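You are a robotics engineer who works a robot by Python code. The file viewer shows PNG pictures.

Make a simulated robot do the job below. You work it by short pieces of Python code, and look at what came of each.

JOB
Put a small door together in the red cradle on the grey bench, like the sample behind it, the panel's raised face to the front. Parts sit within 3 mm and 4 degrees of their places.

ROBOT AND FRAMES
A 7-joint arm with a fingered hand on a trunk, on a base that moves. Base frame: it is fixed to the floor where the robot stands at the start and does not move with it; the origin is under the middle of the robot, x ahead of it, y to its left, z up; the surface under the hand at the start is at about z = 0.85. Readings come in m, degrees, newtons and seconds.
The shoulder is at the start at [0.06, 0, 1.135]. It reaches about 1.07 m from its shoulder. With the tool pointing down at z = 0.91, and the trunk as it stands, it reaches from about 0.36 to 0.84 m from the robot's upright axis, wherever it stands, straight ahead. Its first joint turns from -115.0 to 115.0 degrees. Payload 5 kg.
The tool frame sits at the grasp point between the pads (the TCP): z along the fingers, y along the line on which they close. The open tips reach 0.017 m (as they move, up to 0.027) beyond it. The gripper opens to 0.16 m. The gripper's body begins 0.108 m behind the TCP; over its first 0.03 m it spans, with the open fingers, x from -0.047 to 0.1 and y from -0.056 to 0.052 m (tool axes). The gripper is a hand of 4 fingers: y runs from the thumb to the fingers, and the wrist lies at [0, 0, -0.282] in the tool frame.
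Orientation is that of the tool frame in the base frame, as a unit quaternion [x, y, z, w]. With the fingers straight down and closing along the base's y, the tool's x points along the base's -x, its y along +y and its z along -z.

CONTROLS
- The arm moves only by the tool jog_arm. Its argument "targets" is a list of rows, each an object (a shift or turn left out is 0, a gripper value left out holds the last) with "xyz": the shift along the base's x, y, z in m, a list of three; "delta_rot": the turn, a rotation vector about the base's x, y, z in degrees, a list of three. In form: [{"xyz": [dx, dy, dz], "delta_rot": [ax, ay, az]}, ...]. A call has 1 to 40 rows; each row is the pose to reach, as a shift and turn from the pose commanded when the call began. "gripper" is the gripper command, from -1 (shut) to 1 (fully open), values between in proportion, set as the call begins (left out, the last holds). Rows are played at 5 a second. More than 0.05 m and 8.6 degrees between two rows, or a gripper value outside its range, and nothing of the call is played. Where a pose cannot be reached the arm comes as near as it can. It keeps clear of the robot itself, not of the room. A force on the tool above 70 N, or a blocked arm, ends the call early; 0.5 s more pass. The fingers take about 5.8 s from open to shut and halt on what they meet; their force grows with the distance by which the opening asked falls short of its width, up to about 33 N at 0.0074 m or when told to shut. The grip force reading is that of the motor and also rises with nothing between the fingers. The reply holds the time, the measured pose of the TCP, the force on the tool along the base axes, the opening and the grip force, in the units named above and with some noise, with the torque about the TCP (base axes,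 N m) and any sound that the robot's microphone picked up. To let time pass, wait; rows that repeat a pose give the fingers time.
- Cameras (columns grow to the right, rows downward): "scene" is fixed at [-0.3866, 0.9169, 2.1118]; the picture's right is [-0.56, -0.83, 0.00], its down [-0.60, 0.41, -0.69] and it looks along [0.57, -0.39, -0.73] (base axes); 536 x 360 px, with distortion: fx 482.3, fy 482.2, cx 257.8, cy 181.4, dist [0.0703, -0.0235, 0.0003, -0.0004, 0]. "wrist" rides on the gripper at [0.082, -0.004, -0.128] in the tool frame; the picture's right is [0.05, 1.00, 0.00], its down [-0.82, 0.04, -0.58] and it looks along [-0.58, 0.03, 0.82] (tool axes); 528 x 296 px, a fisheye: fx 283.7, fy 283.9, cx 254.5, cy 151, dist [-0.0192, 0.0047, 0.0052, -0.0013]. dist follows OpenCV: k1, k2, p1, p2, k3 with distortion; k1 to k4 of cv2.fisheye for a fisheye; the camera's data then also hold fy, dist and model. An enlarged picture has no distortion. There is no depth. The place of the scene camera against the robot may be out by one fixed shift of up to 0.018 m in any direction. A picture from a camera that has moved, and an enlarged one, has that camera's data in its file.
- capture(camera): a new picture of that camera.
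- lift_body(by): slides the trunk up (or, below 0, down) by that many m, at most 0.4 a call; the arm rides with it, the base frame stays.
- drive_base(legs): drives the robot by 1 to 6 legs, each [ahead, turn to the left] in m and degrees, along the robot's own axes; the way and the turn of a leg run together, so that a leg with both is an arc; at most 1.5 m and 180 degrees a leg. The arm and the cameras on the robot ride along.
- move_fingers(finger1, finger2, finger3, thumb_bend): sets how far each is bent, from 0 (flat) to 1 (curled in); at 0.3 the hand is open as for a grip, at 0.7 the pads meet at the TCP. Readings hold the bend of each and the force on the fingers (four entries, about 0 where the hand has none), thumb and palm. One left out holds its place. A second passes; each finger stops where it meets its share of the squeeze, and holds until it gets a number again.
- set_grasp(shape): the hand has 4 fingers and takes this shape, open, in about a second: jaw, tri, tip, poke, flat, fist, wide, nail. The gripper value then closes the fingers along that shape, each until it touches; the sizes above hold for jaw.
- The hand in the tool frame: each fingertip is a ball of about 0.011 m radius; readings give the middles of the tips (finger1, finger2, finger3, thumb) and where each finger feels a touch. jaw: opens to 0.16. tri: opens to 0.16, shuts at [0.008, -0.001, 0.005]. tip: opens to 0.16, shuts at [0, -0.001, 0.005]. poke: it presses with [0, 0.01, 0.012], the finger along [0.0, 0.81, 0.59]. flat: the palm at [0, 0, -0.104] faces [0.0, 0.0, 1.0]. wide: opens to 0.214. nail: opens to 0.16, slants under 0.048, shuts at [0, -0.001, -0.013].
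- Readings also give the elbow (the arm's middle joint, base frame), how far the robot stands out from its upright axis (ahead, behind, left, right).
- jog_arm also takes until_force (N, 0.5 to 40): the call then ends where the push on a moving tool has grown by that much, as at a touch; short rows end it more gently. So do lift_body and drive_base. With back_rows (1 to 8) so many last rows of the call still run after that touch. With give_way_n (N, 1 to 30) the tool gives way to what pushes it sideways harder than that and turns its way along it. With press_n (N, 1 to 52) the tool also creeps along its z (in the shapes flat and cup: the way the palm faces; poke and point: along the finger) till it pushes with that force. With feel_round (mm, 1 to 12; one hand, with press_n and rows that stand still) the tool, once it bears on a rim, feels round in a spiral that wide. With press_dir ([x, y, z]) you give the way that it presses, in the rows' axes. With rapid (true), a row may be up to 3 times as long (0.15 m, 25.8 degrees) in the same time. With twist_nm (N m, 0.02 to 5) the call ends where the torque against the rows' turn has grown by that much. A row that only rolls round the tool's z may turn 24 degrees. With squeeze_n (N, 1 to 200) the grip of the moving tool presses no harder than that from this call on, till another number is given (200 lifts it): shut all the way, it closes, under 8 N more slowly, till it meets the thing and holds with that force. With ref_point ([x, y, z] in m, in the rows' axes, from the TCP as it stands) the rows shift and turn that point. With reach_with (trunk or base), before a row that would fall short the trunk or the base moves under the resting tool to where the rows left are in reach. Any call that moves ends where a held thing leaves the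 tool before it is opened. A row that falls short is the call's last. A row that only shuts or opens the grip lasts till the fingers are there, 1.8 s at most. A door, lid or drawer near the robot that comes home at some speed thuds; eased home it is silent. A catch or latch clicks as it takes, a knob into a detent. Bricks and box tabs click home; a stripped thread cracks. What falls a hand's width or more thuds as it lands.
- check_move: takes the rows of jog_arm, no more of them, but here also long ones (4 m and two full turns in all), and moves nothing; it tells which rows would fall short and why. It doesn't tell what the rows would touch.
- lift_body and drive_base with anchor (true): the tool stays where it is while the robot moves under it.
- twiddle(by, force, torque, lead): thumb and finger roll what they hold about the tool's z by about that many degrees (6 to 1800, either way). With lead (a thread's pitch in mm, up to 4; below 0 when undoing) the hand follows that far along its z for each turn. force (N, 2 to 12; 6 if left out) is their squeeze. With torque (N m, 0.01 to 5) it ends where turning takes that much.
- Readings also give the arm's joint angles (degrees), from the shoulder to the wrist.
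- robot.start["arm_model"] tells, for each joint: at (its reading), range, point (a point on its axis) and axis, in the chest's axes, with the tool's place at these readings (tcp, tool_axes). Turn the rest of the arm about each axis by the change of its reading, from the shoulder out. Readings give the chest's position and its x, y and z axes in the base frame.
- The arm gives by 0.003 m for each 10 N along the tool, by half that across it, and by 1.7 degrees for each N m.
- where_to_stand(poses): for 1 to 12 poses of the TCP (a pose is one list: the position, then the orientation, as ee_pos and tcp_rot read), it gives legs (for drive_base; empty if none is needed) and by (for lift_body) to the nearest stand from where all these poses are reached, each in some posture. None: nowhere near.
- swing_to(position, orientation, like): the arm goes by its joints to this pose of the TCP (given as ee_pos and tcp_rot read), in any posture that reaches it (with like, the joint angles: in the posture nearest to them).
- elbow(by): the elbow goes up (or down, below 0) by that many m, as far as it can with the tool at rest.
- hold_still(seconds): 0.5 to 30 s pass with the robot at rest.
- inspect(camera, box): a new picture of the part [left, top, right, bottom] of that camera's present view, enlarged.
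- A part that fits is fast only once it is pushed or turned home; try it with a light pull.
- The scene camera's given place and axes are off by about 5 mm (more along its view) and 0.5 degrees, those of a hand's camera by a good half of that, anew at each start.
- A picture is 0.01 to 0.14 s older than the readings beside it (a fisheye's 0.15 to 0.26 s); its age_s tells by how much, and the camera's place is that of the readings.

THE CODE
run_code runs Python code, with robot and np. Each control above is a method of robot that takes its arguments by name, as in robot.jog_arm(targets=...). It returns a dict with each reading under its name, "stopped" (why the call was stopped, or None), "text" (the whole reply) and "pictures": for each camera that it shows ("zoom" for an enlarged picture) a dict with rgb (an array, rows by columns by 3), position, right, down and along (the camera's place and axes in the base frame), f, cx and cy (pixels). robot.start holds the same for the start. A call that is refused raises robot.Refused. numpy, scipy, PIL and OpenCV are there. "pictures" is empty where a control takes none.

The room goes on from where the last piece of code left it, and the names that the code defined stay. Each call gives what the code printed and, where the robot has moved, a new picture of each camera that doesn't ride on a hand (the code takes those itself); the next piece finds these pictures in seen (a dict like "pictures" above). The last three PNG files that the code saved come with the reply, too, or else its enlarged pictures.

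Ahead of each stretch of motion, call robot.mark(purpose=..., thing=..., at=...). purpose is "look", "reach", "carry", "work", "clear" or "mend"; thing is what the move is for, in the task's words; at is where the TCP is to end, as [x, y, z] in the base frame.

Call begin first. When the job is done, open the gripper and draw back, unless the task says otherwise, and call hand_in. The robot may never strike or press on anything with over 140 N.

Request:
begin()

```text
The code runs in /workdir/runs/start0.
time_s: 0.0
ee_pos: [0.5329, 0.0324, 1.2442]
tcp_rot: [0.001, 1.0, -0.001, 0.0]
ft_force: [-0.4, 0.7, -0.2]
moment: [-0.02, 0.01, 0.01]
finger_gap: 0.1599
gripper_force: 0.1
shape: jaw
bend: [0.3, 0.3, 0.3, 0.3]
finger forces: [0.1, 0.0, 0.0, 0.1, 0.1, 0.1]
fingertips: [[0.0301, 0.0897, 0.0073], [0.0002, 0.0904, 0.0075], [-0.0291, 0.0899, 0.0075], [0.0002, -0.0916, 0.0043]]
joint angles: [4.4, 5.9, 9.3, 88.5, -33.4, 103.6, -117.6]
elbow: [0.1379, -0.0016, 1.5157]
trunk travel left (down, up): [-0.744, 0.246]
robot x, y, heading: [-0.0038, -0.0019, -0.1]
stands out: [0.595, 0.302, 0.345, 0.345]
chest position: [0.0001, 0.0001, 1.1349]
chest axes: [[1.0, 0.0, 0.0], [0.0, 1.0, -0.0001], [0.0, 0.0001, 1.0]]
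at 0 s; pictures: scene
```

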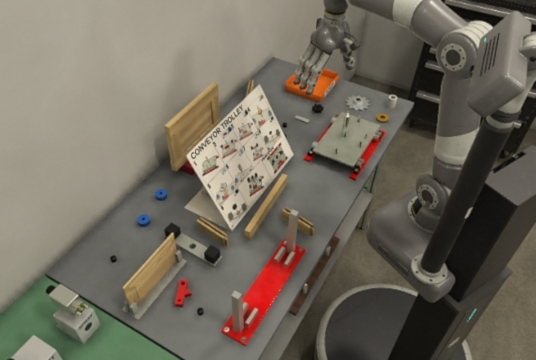

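```python
from PIL import Image
import os
print(robot.start.keys())
p=robot.start['pictures']['scene']; print({k:v for k,v in p.items() if k!='rgb'})
def save(p,name):
    Image.fromarray(np.asarray(p['rgb']).astype('uint8')).save(name)
def zoom(cam,box,name):
    r=robot.inspect(camera=cam,box=box); p=r['pictures']['zoom']; save(p,name); print(p['rgb'].shape,{k:v for k,v in p.items() if k!='rgb'}); return p
z1=zoom('scene',[100,150,350,360],'z1.png')
z2=zoom('scene',[140,60,320,240],'z2.png')
r=robot.capture(camera='wrist'); w0=r['pictures']['wrist']; save(w0,'w0.png'); print({k:v for k,v in w0.items() if k!='rgb'})
print(robot.start['arm_model'])
```

```text
dict_keys(['stopped', 'text', 'time_s', 'ee_pos', 'tcp_rot', 'ft_force', 'moment', 'finger_gap', 'gripper_force', 'shape', 'bend', 'finger forces', 'fingertips', 'joint angles', 'elbow', 'trunk travel left (down, up)', 'robot x, y, heading', 'stands out', 'chest position', 'chest axes', 'pictures', 'arm_model'])
{'position': array([-0.3866,  0.9169,  2.1118]), 'right': array([-0.5603, -0.8283,  0.    ]), 'down': array([-0.6009,  0.4065, -0.6883]), 'along': array([ 0.5701, -0.3857, -0.7254]), 'f': 482.3, 'cx': 257.8, 'cy': 181.4, 'fy': 482.2, 'dist': array([ 0.0703, -0.0235,  0.0003, -0.0004,  0.    ]), 'model': 'radial', 'age_s': 0.101}
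(357, 536, 3) {'position': array([-0.3866,  0.9169,  2.1118]), 'right': array([-0.5603, -0.8283,  0.    ]), 'down': array([-0.6009,  0.4065, -0.6883]), 'along': array([ 0.5701, -0.3857, -0.7254]), 'f': 827.3, 'cx': 323.3, 'cy': 53.7, 'age_s': 0.101}
(357, 536, 3) {'position': array([-0.3866,  0.9169,  2.1118]), 'right': array([-0.5603, -0.8283,  0.    ]), 'down': array([-0.6009,  0.4065, -0.6883]), 'along': array([ 0.5701, -0.3857, -0.7254]), 'f': 960.7, 'cx': 322.9, 'cy': 240.7, 'age_s': 0.101}
{'position': array([0.4501, 0.0305, 1.3706]), 'right': array([-5.120e-02,  9.987e-01,  1.000e-04]), 'down': array([0.8156, 0.0417, 0.5771]), 'along': array([ 0.5763,  0.0297, -0.8167]), 'f': 283.7, 'cx': 254.5, 'cy': 151.0, 'fy': 283.9, 'dist': array([-0.0192,  0.0047,  0.0052, -0.0013]), 'model': 'fisheye', 'age_s': 0.225}
{'at': [4.45, 5.86, 9.28, 88.47, -33.37, 103.57, -117.58], 'range': [[-112.0, 112.0], [-18.0, 155.0], [-147.0, 147.0], [2.0, 147.0], [-164.0, 164.0], [-164.0, 164.0], [-172.0, 172.0]], 'point': [[0.06, -0.0001, -0.0999], [0.06, -0.0001, 0.0001], [0.0718, -0.001, 0.1155], [0.1385, 0.0002, 0.3809], [0.2665, 0.0104, 0.411], [0.5321, 0.0329, 0.3912], [0.5321, 0.0329, 0.3212]], 'axis': [[0.0, 0.0001, -1.0], [0.0776, 0.997, 0.0001], [0.1018, -0.008, 0.9948], [-0.0833, 0.9964, 0.0165], [0.9937, 0.0843, -0.0742], [0.4009, 0.7677, -0.5], [0.0001, 0.0001, -1.0]], 'slides': [False, False, False, False, False, False, False], 'tcp': [0.5322, 0.033, 0.1095], 'tool_axes': [[-1.0, -0.0001, -0.0001], [-0.0001, 1.0, 0.0001], [0.0001, 0.0001, -1.0]]}
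at 0 s; pictures: z1.png, z2.png, w0.png
```

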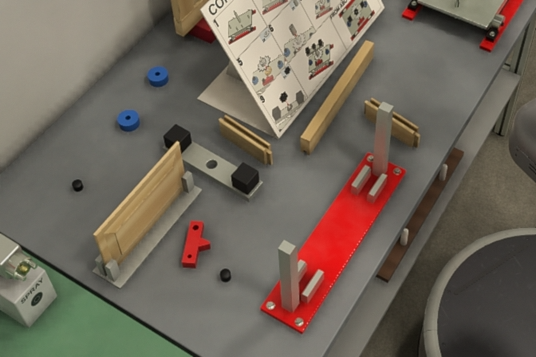

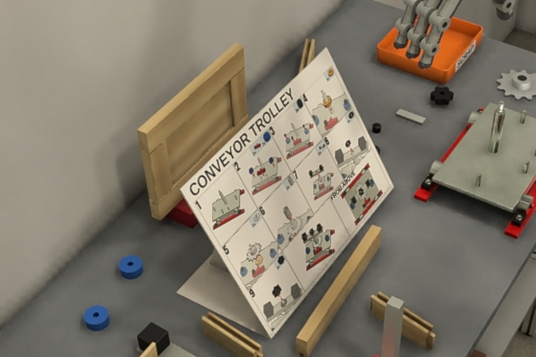

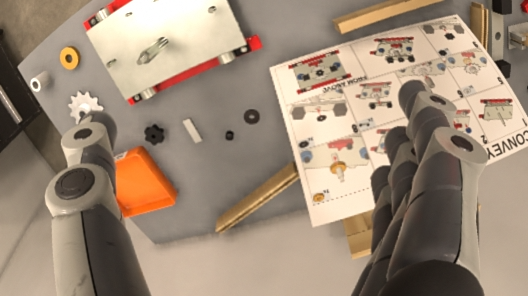

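```python
def zoom(cam,box,name,up=2):
    r=robot.inspect(camera=cam,box=box); p=r['pictures']['zoom']
    im=Image.fromarray(np.asarray(p['rgb']).astype('uint8')); im=im.resize((im.width*up,im.height*up),Image.LANCZOS); im.save(name)
    print(name,p['rgb'].shape,p['f'],p['cx'],p['cy']); return p
za=zoom('scene',[250,190,340,250],'za.png')
zb=zoom('scene',[170,200,260,260],'zb.png')
zc=zoom('scene',[90,230,225,320],'zc.png')
```

```text
za.png (357, 536, 3) 2873.0 46.7 -51.1
zb.png (357, 536, 3) 2876.9 522.7 -111.0
zc.png (357, 536, 3) 1922.3 664.2 -192.1
at 0 s; pictures: za.png, zb.png, zc.png
```

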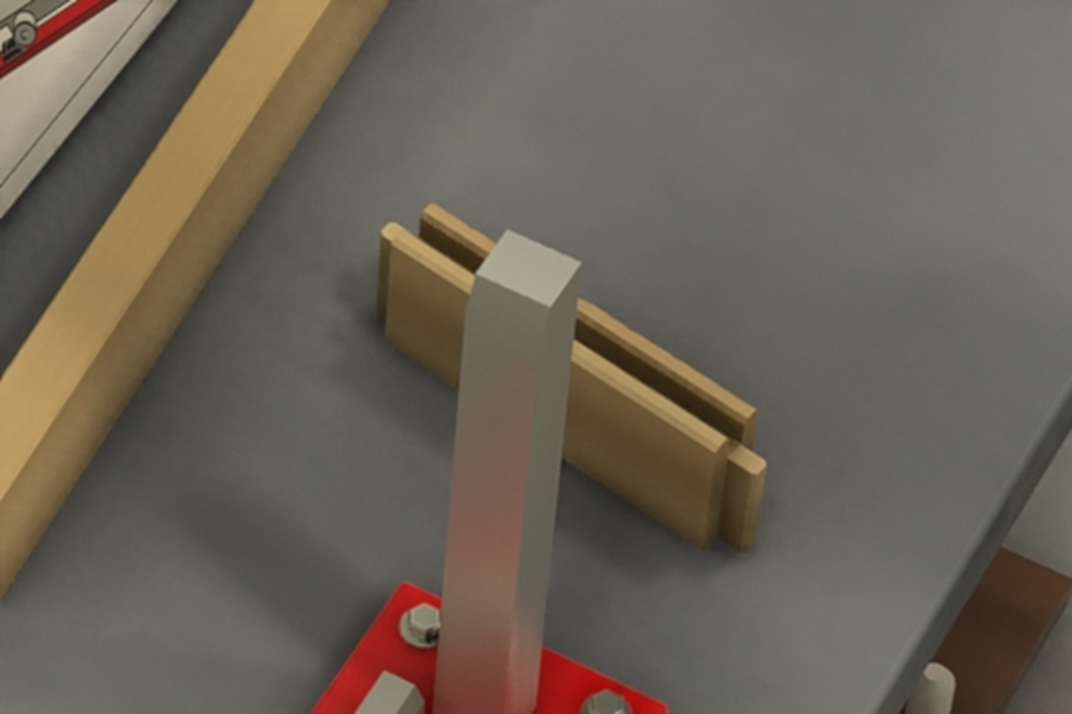

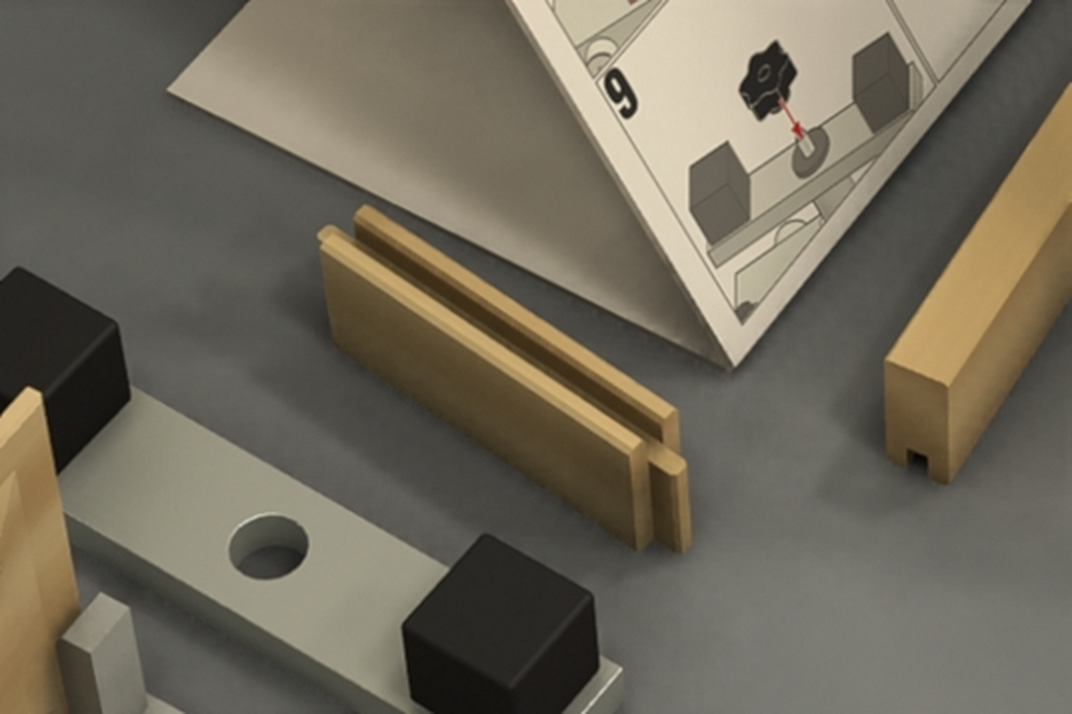

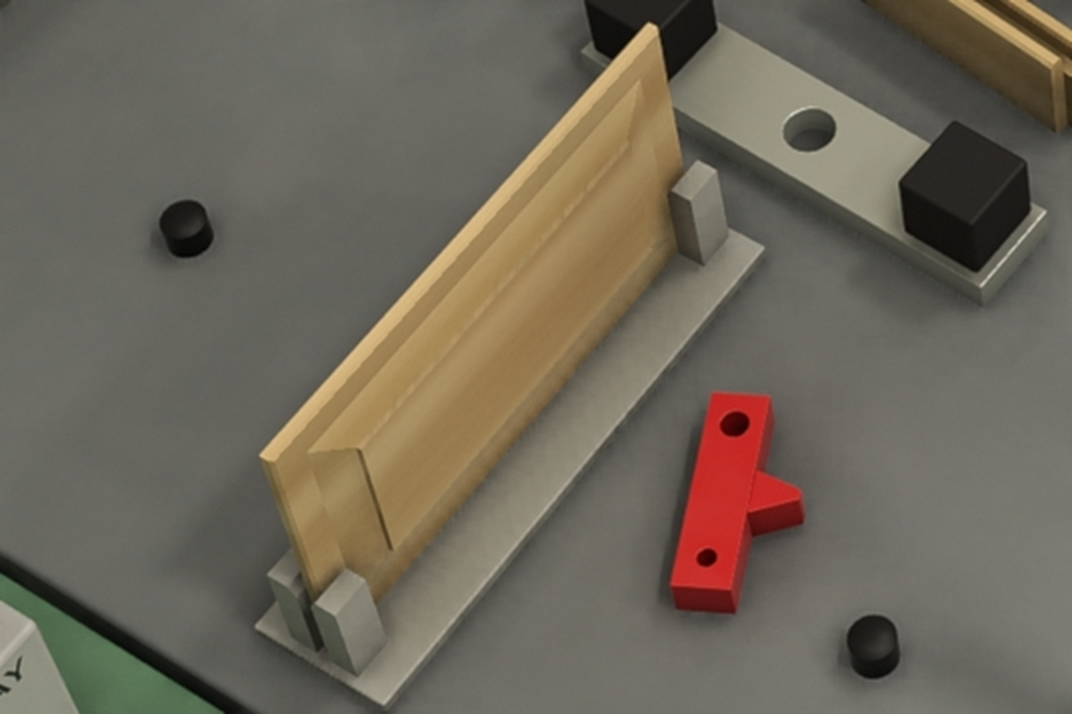

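```python
zd=zoom('scene',[190,280,295,350],'zd.png')
ze=zoom('scene',[235,205,340,275],'ze.png')
zf=zoom('scene',[135,75,285,175],'zf.png')
```

```text
zd.png (357, 536, 3) 2472.2 345.8 -501.8
ze.png (357, 536, 3) 2464.6 116.5 -120.1
zf.png (357, 536, 3) 1727.6 438.1 380.0
at 0 s; pictures: zd.png, ze.png, zf.png
```

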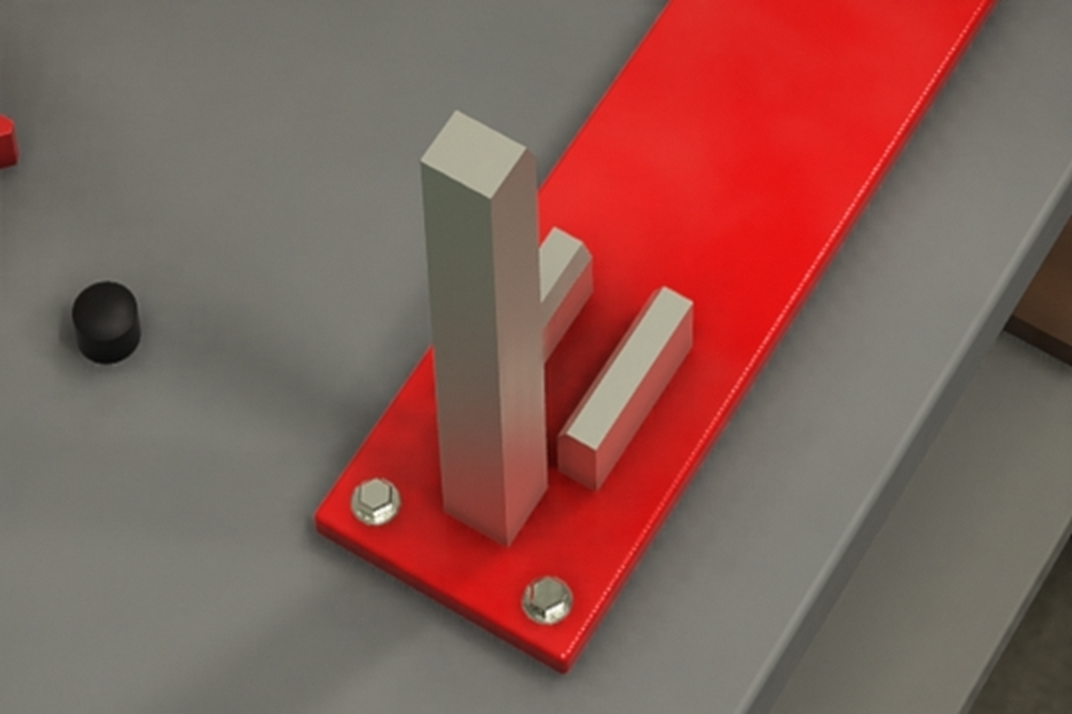

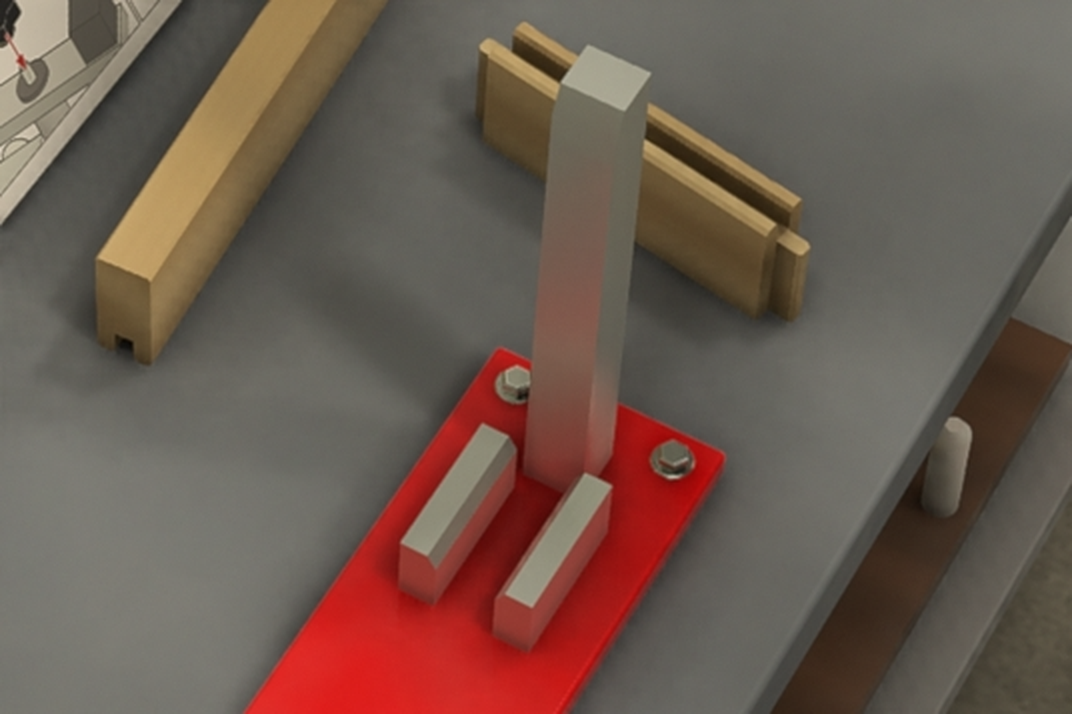

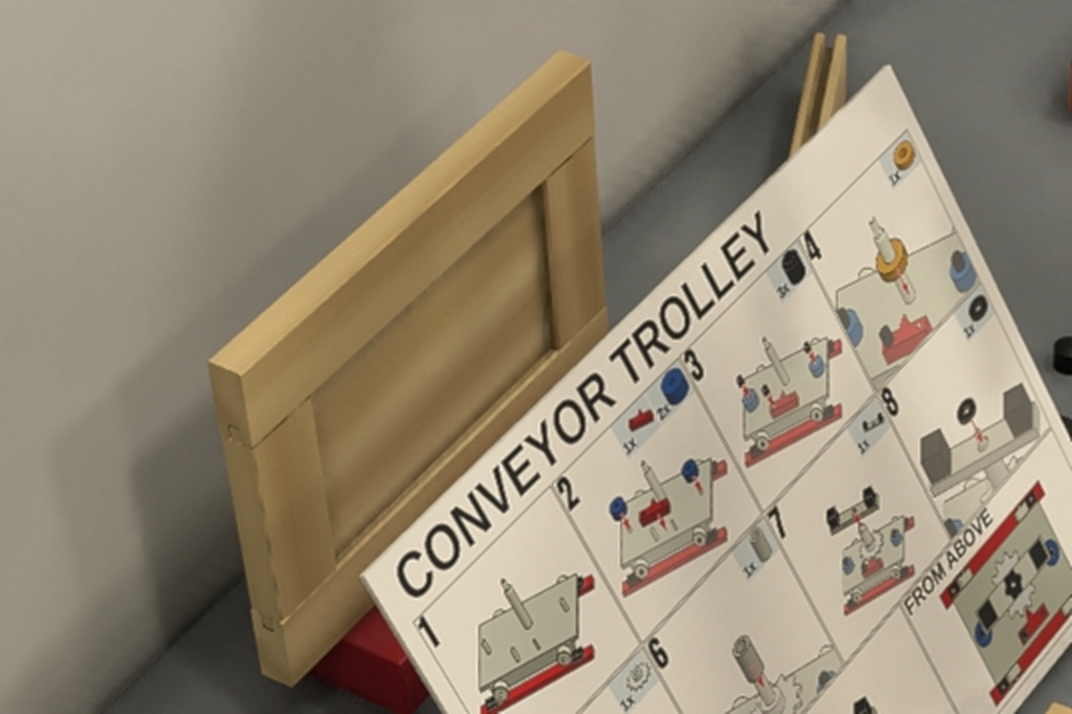

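```python
import cv2
from scipy.spatial.transform import Rotation as Rot
np.set_printoptions(precision=4,suppress=True)
def ray(p,u,v):
    f=p['f']; fy=p.get('fy',f)
    K=np.array([[f,0,p['cx']],[0,fy,p['cy']],[0,0,1.]])
    m=p.get('model')
    pt=np.array([[[u,v]]],float)
    if m=='fisheye': x,y=cv2.fisheye.undistortPoints(pt,K,np.array(p['dist'],float))[0,0]
    elif m=='radial': x,y=cv2.undistortPoints(pt,K,np.array(p['dist'],float))[0,0]
    else: x,y=(u-p['cx'])/f,(v-p['cy'])/fy
    d=x*np.array(p['right'])+y*np.array(p['down'])+np.array(p['along'])
    return np.array(p['position'],float),d/np.linalg.norm(d)
def onz(p,u,v,z,up=1):
    if up!=1: u=(u+.5)/up-.5; v=(v+.5)/up-.5
    o,d=ray(p,u,v); return o+d*(z-o[2])/d[2]
def proj(p,X):
    X=np.atleast_2d(X)-np.array(p['position'])
    C=np.stack([X@np.array(p['right']),X@np.array(p['down']),X@np.array(p['along'])],1)
    f=p['f']; fy=p.get('fy',f); m=p.get('model')
    x=C[:,0]/C[:,2]; y=C[:,1]/C[:,2]
    if m=='fisheye':
        r=np.hypot(C[:,0],C[:,1]); th=np.arctan2(r,C[:,2]); k=p['dist']
        td=th*(1+k[0]*th**2+k[1]*th**4+k[2]*th**6+k[3]*th**8); x=C[:,0]/r*td; y=C[:,1]/r*td
    elif m=='radial':
        k=p['dist']; r2=x*x+y*y; s=1+k[0]*r2+k[1]*r2**2+k[4]*r2**3
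        x,y=x*s+2*k[2]*x*y+k[3]*(r2+2*x*x), y*s+k[2]*(r2+2*y*y)+2*k[3]*x*y
    return np.stack([f*x+p['cx'],fy*y+p['cy']],1)
def height(p,base,u,v,up=2):
    u=(u+.5)/up-.5; v=(v+.5)/up-.5
    o,d=ray(p,u,v); t=((base[:2]-o[:2])@d[:2])/(d[:2]@d[:2]); return o+t*d
Z=0.85
print('stileA', [onz(za,*q,Z,2) for q in [(386,338),(708,549),(746,552)]], height(za,onz(za,708,549,Z,2),718,452))
print('stileB', [onz(zb,*q,Z,2) for q in [(333,345),(640,551),(683,553)]], height(zb,onz(zb,640,551,Z,2),632,452))
print('top rail', [onz(zb,*q,Z,2) for q in [(886,459),(947,486)]], height(zb,onz(zb,947,486,Z,2),948,388))
print('cradle', [onz(zd,*q,Z,2) for q in [(316,530),(566,674)]], [onz(zd,*q,Z+.008,2) for q in [(316,516),(566,660),(443,510),(508,547),(547,490),(558,469),(595,490),(692,341)]],[onz(ze,*q,Z+.008,2) for q in [(498,347),(726,455),(525,472),(400,588),(433,603),(494,636),(528,651)]])
print('post',height(zd,onz(zd,508,547,Z+.008,2),491,198),height(zd,onz(zd,595,490,Z+.008,2),596,450))
print('panel', [onz(zc,*q,Z,2) for q in [(254,630),(386,708),(765,250)]])
print('far rail', [onz(w0,*q,Z+.035) for q in [(217,228),(297,170)]])
wa=zoom('wrist',[200,140,320,250],'wa.png')
wb=zoom('wrist',[320,0,528,100],'wb.png')
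wc=zoom('wrist',[290,150,420,280],'wc.png')
```

```text
stileA [array([0.4172, 0.2736, 0.85  ]), array([0.3079, 0.2443, 0.85  ]), array([0.3013, 0.2364, 0.85  ])] [0.3084 0.2448 0.8927]
stileB [array([0.5367, 0.5302, 0.85  ]), array([0.4295, 0.4962, 0.85  ]), array([0.4225, 0.487 , 0.85  ])] [0.4294 0.496  0.894 ]
top rail [array([0.4182, 0.4249, 0.85  ]), array([0.4014, 0.4161, 0.85  ])] [0.4009 0.4155 0.8934]
cradle [array([0.1865, 0.6526, 0.85  ]), array([0.1142, 0.6186, 0.85  ])] [array([0.1863, 0.6522, 0.858 ]), array([0.1143, 0.6184, 0.858 ]), array([0.1685, 0.6228, 0.858 ]), array([0.1497, 0.6139, 0.858 ]), array([0.1576, 0.5963, 0.858 ]), array([0.1611, 0.5905, 0.858 ]), array([0.1503, 0.5855, 0.858 ]), array([0.1723, 0.5388, 0.858 ])] [array([0.341, 0.324, 0.858]), array([0.2681, 0.2901, 0.858 ]), array([0.2978, 0.3453, 0.858 ]), array([0.2847, 0.4019, 0.858 ]), array([0.2747, 0.3968, 0.858 ]), array([0.2549, 0.3885, 0.858 ]), array([0.245 , 0.3832, 0.858 ])]
post [0.1493 0.6132 1.0415] [0.15   0.585  0.8808]
panel [array([0.4041, 0.8516, 0.85  ]), array([0.3491, 0.8249, 0.85  ]), array([0.4456, 0.6203, 0.85  ])]
far rail [array([ 1.052, -0.04 ,  0.885]), array([0.8395, 0.1451, 0.885 ])]
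wa.png (528, 528, 3) 1172.9 238.9 68.9
wb.png (528, 528, 3) 344.1 -82.1 463.9
wc.png (528, 528, 3) 875.4 -110.3 17.2
at 0 s; pictures: wa.png, wb.png, wc.png
```

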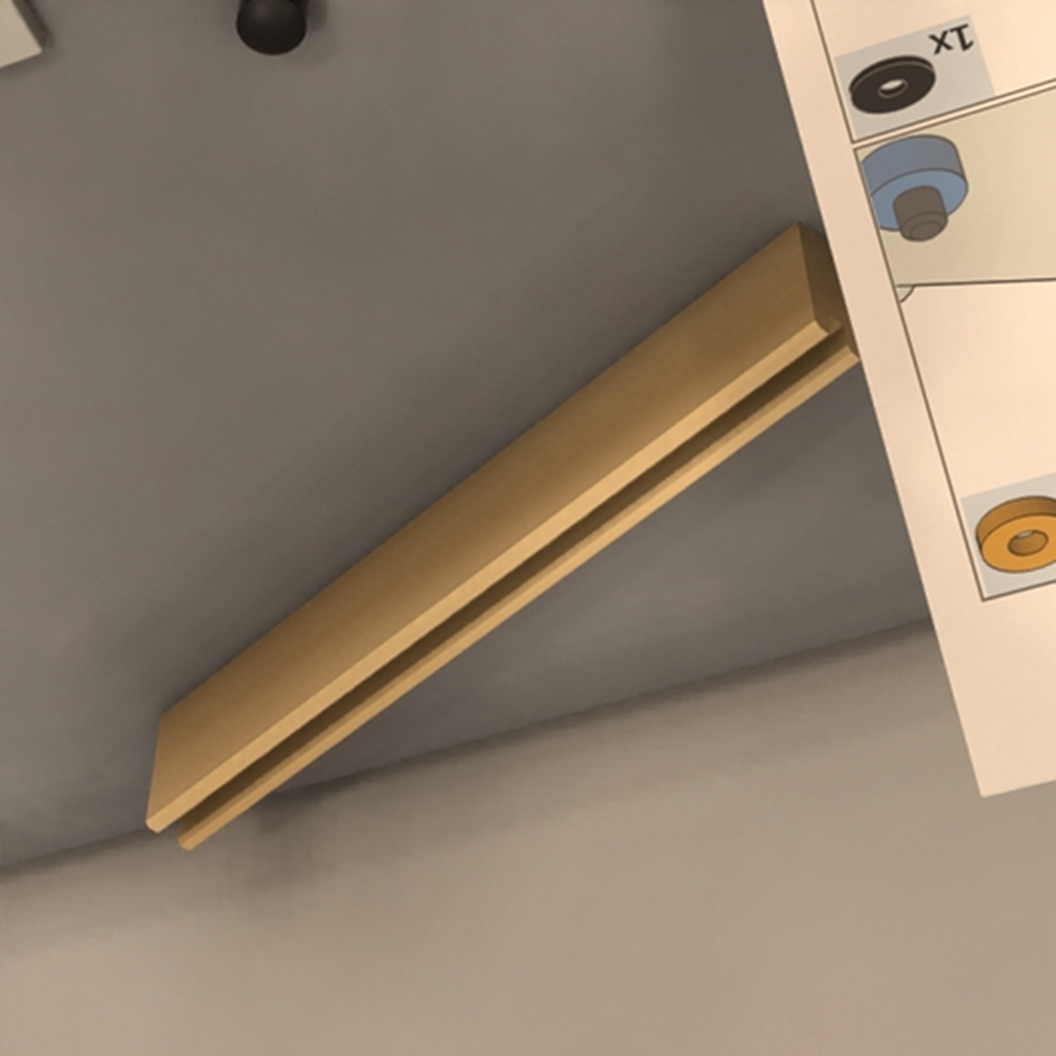

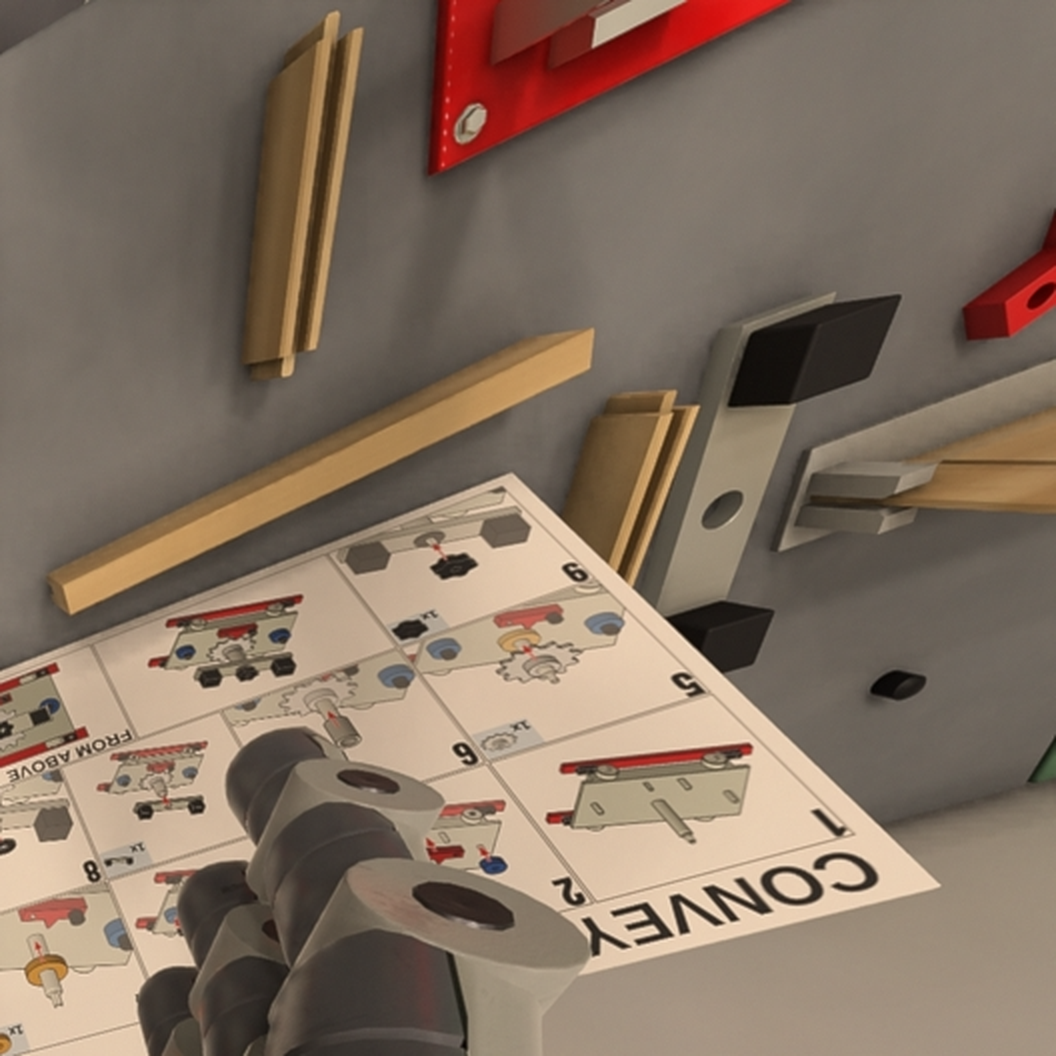

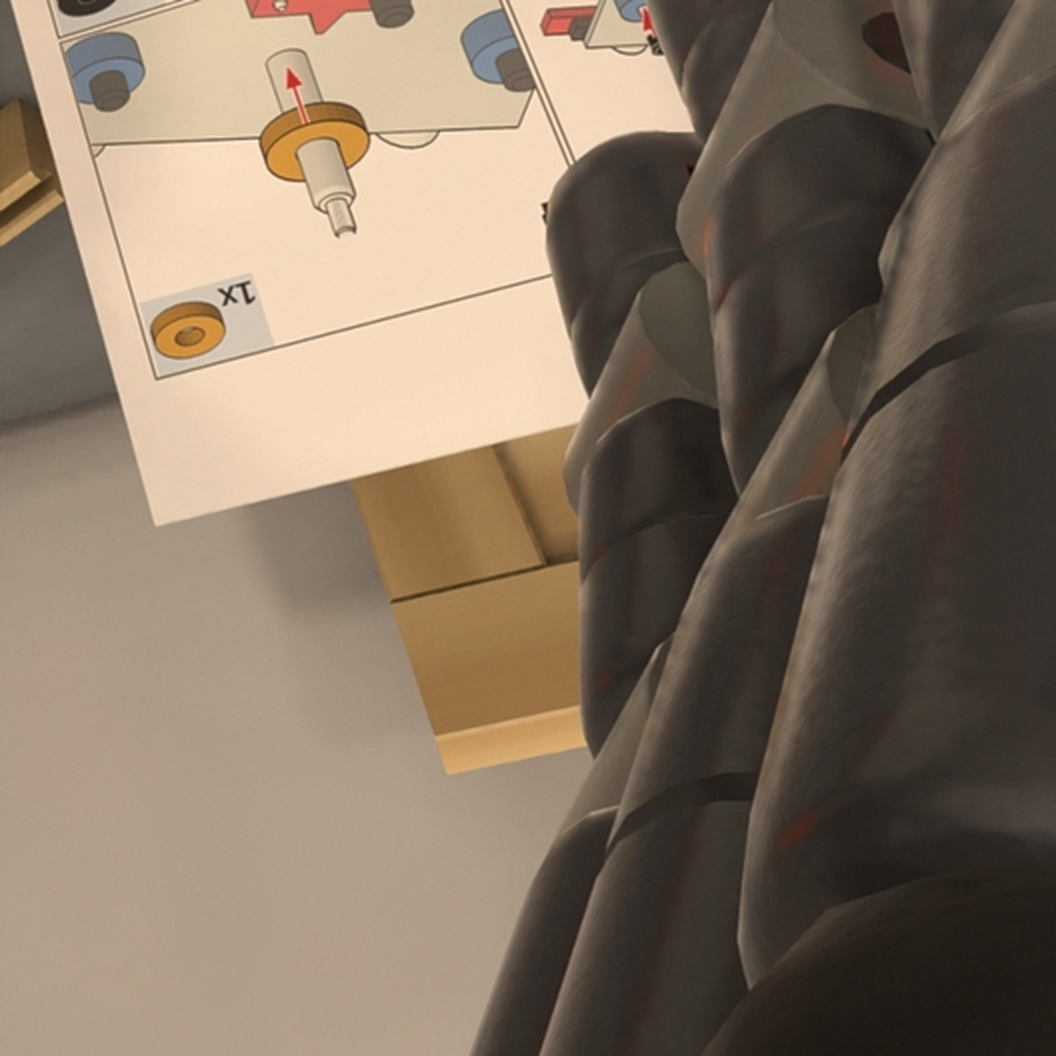

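```python
zg=zoom('scene',[225,165,335,245],'zg.png')
zh=zoom('scene',[215,70,305,130],'zh.png')
zi=zoom('scene',[260,90,400,190],'zi.png')
```

```text
zg.png (357, 536, 3) 2157.7 168.8 73.2
zh.png (357, 536, 3) 2878.3 254.7 663.3
zi.png (357, 536, 3) 1726.2 10.9 326.3
at 0 s; pictures: zg.png, zh.png, zi.png
```

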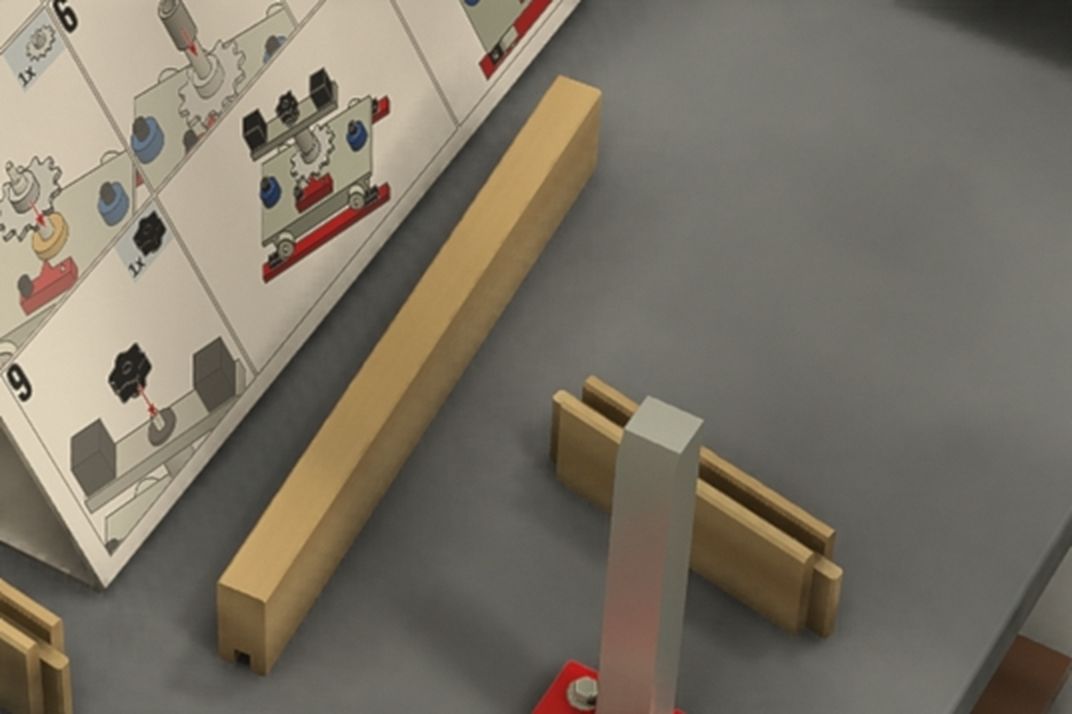

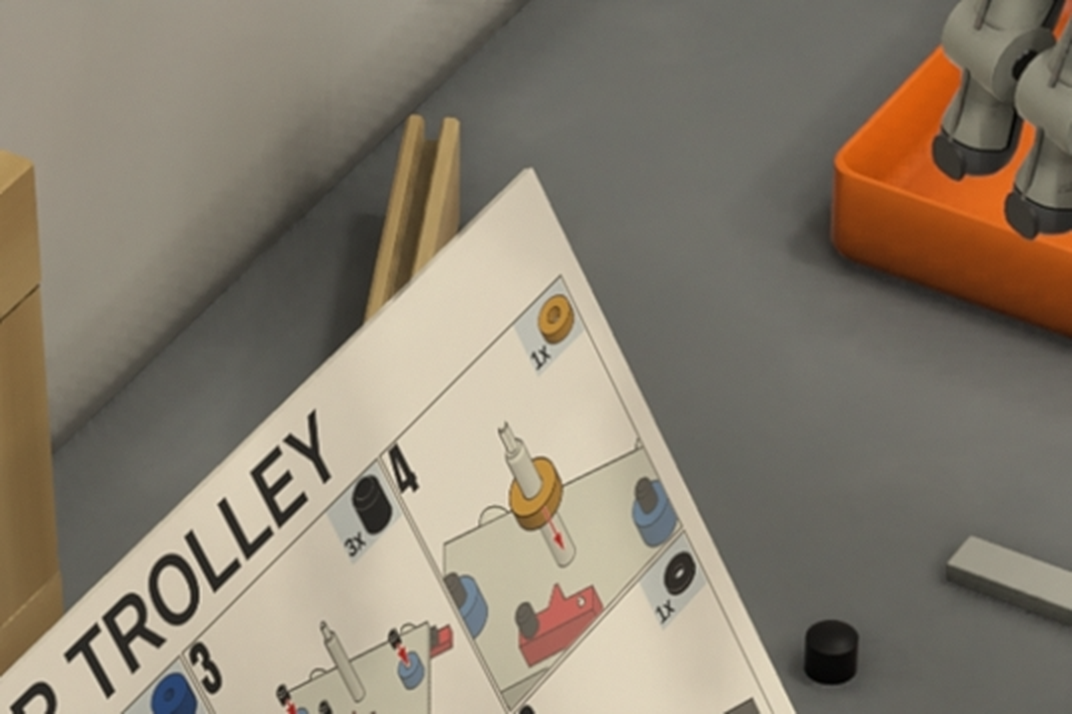

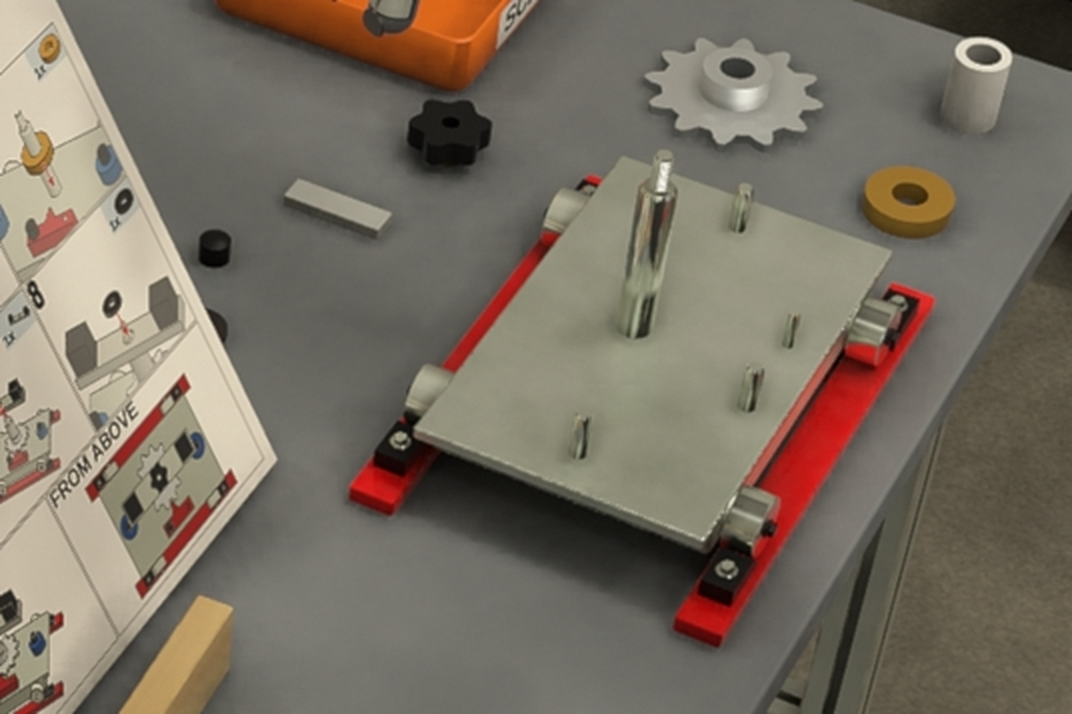

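```python
def R2(p,u,v,up=2): return ray(p,(u+.5)/up-.5,(v+.5)/up-.5)
def tri(*rays):
    A=np.zeros((3,3));b=np.zeros(3)
    for o,d in rays:
        M=np.eye(3)-np.outer(d,d);A+=M;b+=M@o
    X=np.linalg.solve(A,b)
    return X,[round(1000*np.linalg.norm(np.cross(X-o,d)),1) for o,d in rays]
pairs={'cardTR':((zh,531,168),(wa,982,796)),'cardTL':((zf,362,575),(wb,941,885)),'cardBL':((zb,735,366),(wb,513,473)),
'toprail near top -x':((zg,266,601),(wb,594,328)),'toprail near top +x':((zg,219,582),(wb,591,369)),'toprail far top +x':((zg,561,75),(wb,72,615)),'toprail far top -x':((zg,601,91),(wb,65,582)),
'farrail end back':((zh,414,115),(wa,188,849)),'farrail end front':((zh,453,119),(wa,153,829)),'cradle corner':((ze,498,347),(wb,441,171)),'bolt':((ze,516,377),(wb,475,120)),
'sample TR front':((zf,592,63),(wc,435,735)),'sample TR back':((zf,561,50),(wc,448,774)),'stand':((zc,765,247),(wb,810,449)),'blackcap':((zh,831,636),(wa,272,25))}
for k,(a,b) in pairs.items(): print(k,*tri(R2(*a),R2(*b)))
wd=zoom('wrist',[70,0,300,150],'wd.png')
```

```text
cardTR [0.762  0.1292 1.1234] [np.float64(7.8), np.float64(7.8)]
cardTL [0.5858 0.5106 1.1251] [np.float64(7.6), np.float64(7.6)]
cardBL [0.4492 0.4472 0.8688] [np.float64(6.0), np.float64(6.0)]
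toprail near top -x [0.3871 0.4181 0.9076] [np.float64(5.5), np.float64(5.5)]
toprail near top +x [0.403  0.4274 0.9079] [np.float64(5.5), np.float64(5.5)]
toprail far top +x [0.5343 0.1836 0.9119] [np.float64(5.3), np.float64(5.3)]
toprail far top -x [0.5171 0.1755 0.9124] [np.float64(6.5), np.float64(6.5)]
farrail end back [ 1.0706 -0.0304  0.9019] [np.float64(9.0), np.float64(9.0)]
farrail end front [ 1.0613 -0.041   0.9017] [np.float64(8.8), np.float64(8.8)]
cradle corner [0.3281 0.3288 0.8733] [np.float64(4.6), np.float64(4.6)]
bolt [0.3125 0.333  0.8784] [np.float64(5.1), np.float64(5.1)]
sample TR front [0.8773 0.2306 1.0967] [np.float64(8.0), np.float64(8.0)]
sample TR back [0.8943 0.2385 1.0976] [np.float64(8.1), np.float64(8.1)]
stand [0.4287 0.6214 0.8665] [np.float64(6.6), np.float64(6.6)]
blackcap [ 0.7709 -0.0016  0.8837] [np.float64(7.9), np.float64(7.9)]
wd.png (528, 528, 3) 498.6 437.9 443.9
at 0 s; pictures: wd.png
```

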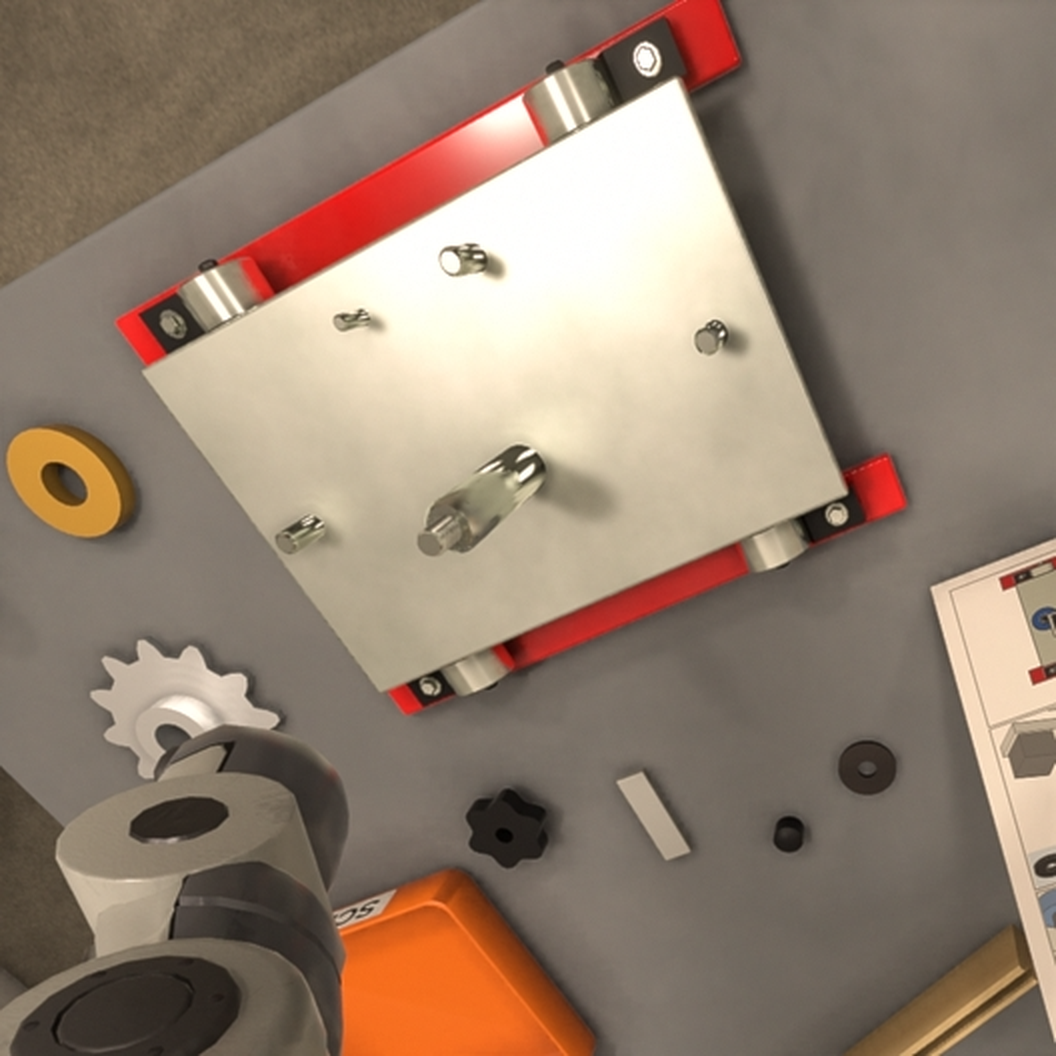

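```python
zj=zoom('scene',[260,170,536,360],'zj.png')
zk=zoom('scene',[270,0,536,200],'zk.png')
zl=zoom('scene',[260,0,400,100],'zl.png')
```

```text
zj.png (357, 536, 3) 914.6 16.6 21.5
zk.png (357, 536, 3) 868.8 42.7 323.7
zl.png (357, 536, 3) 1741.8 9.0 649.2
at 0 s; pictures: zj.png, zk.png, zl.png
```

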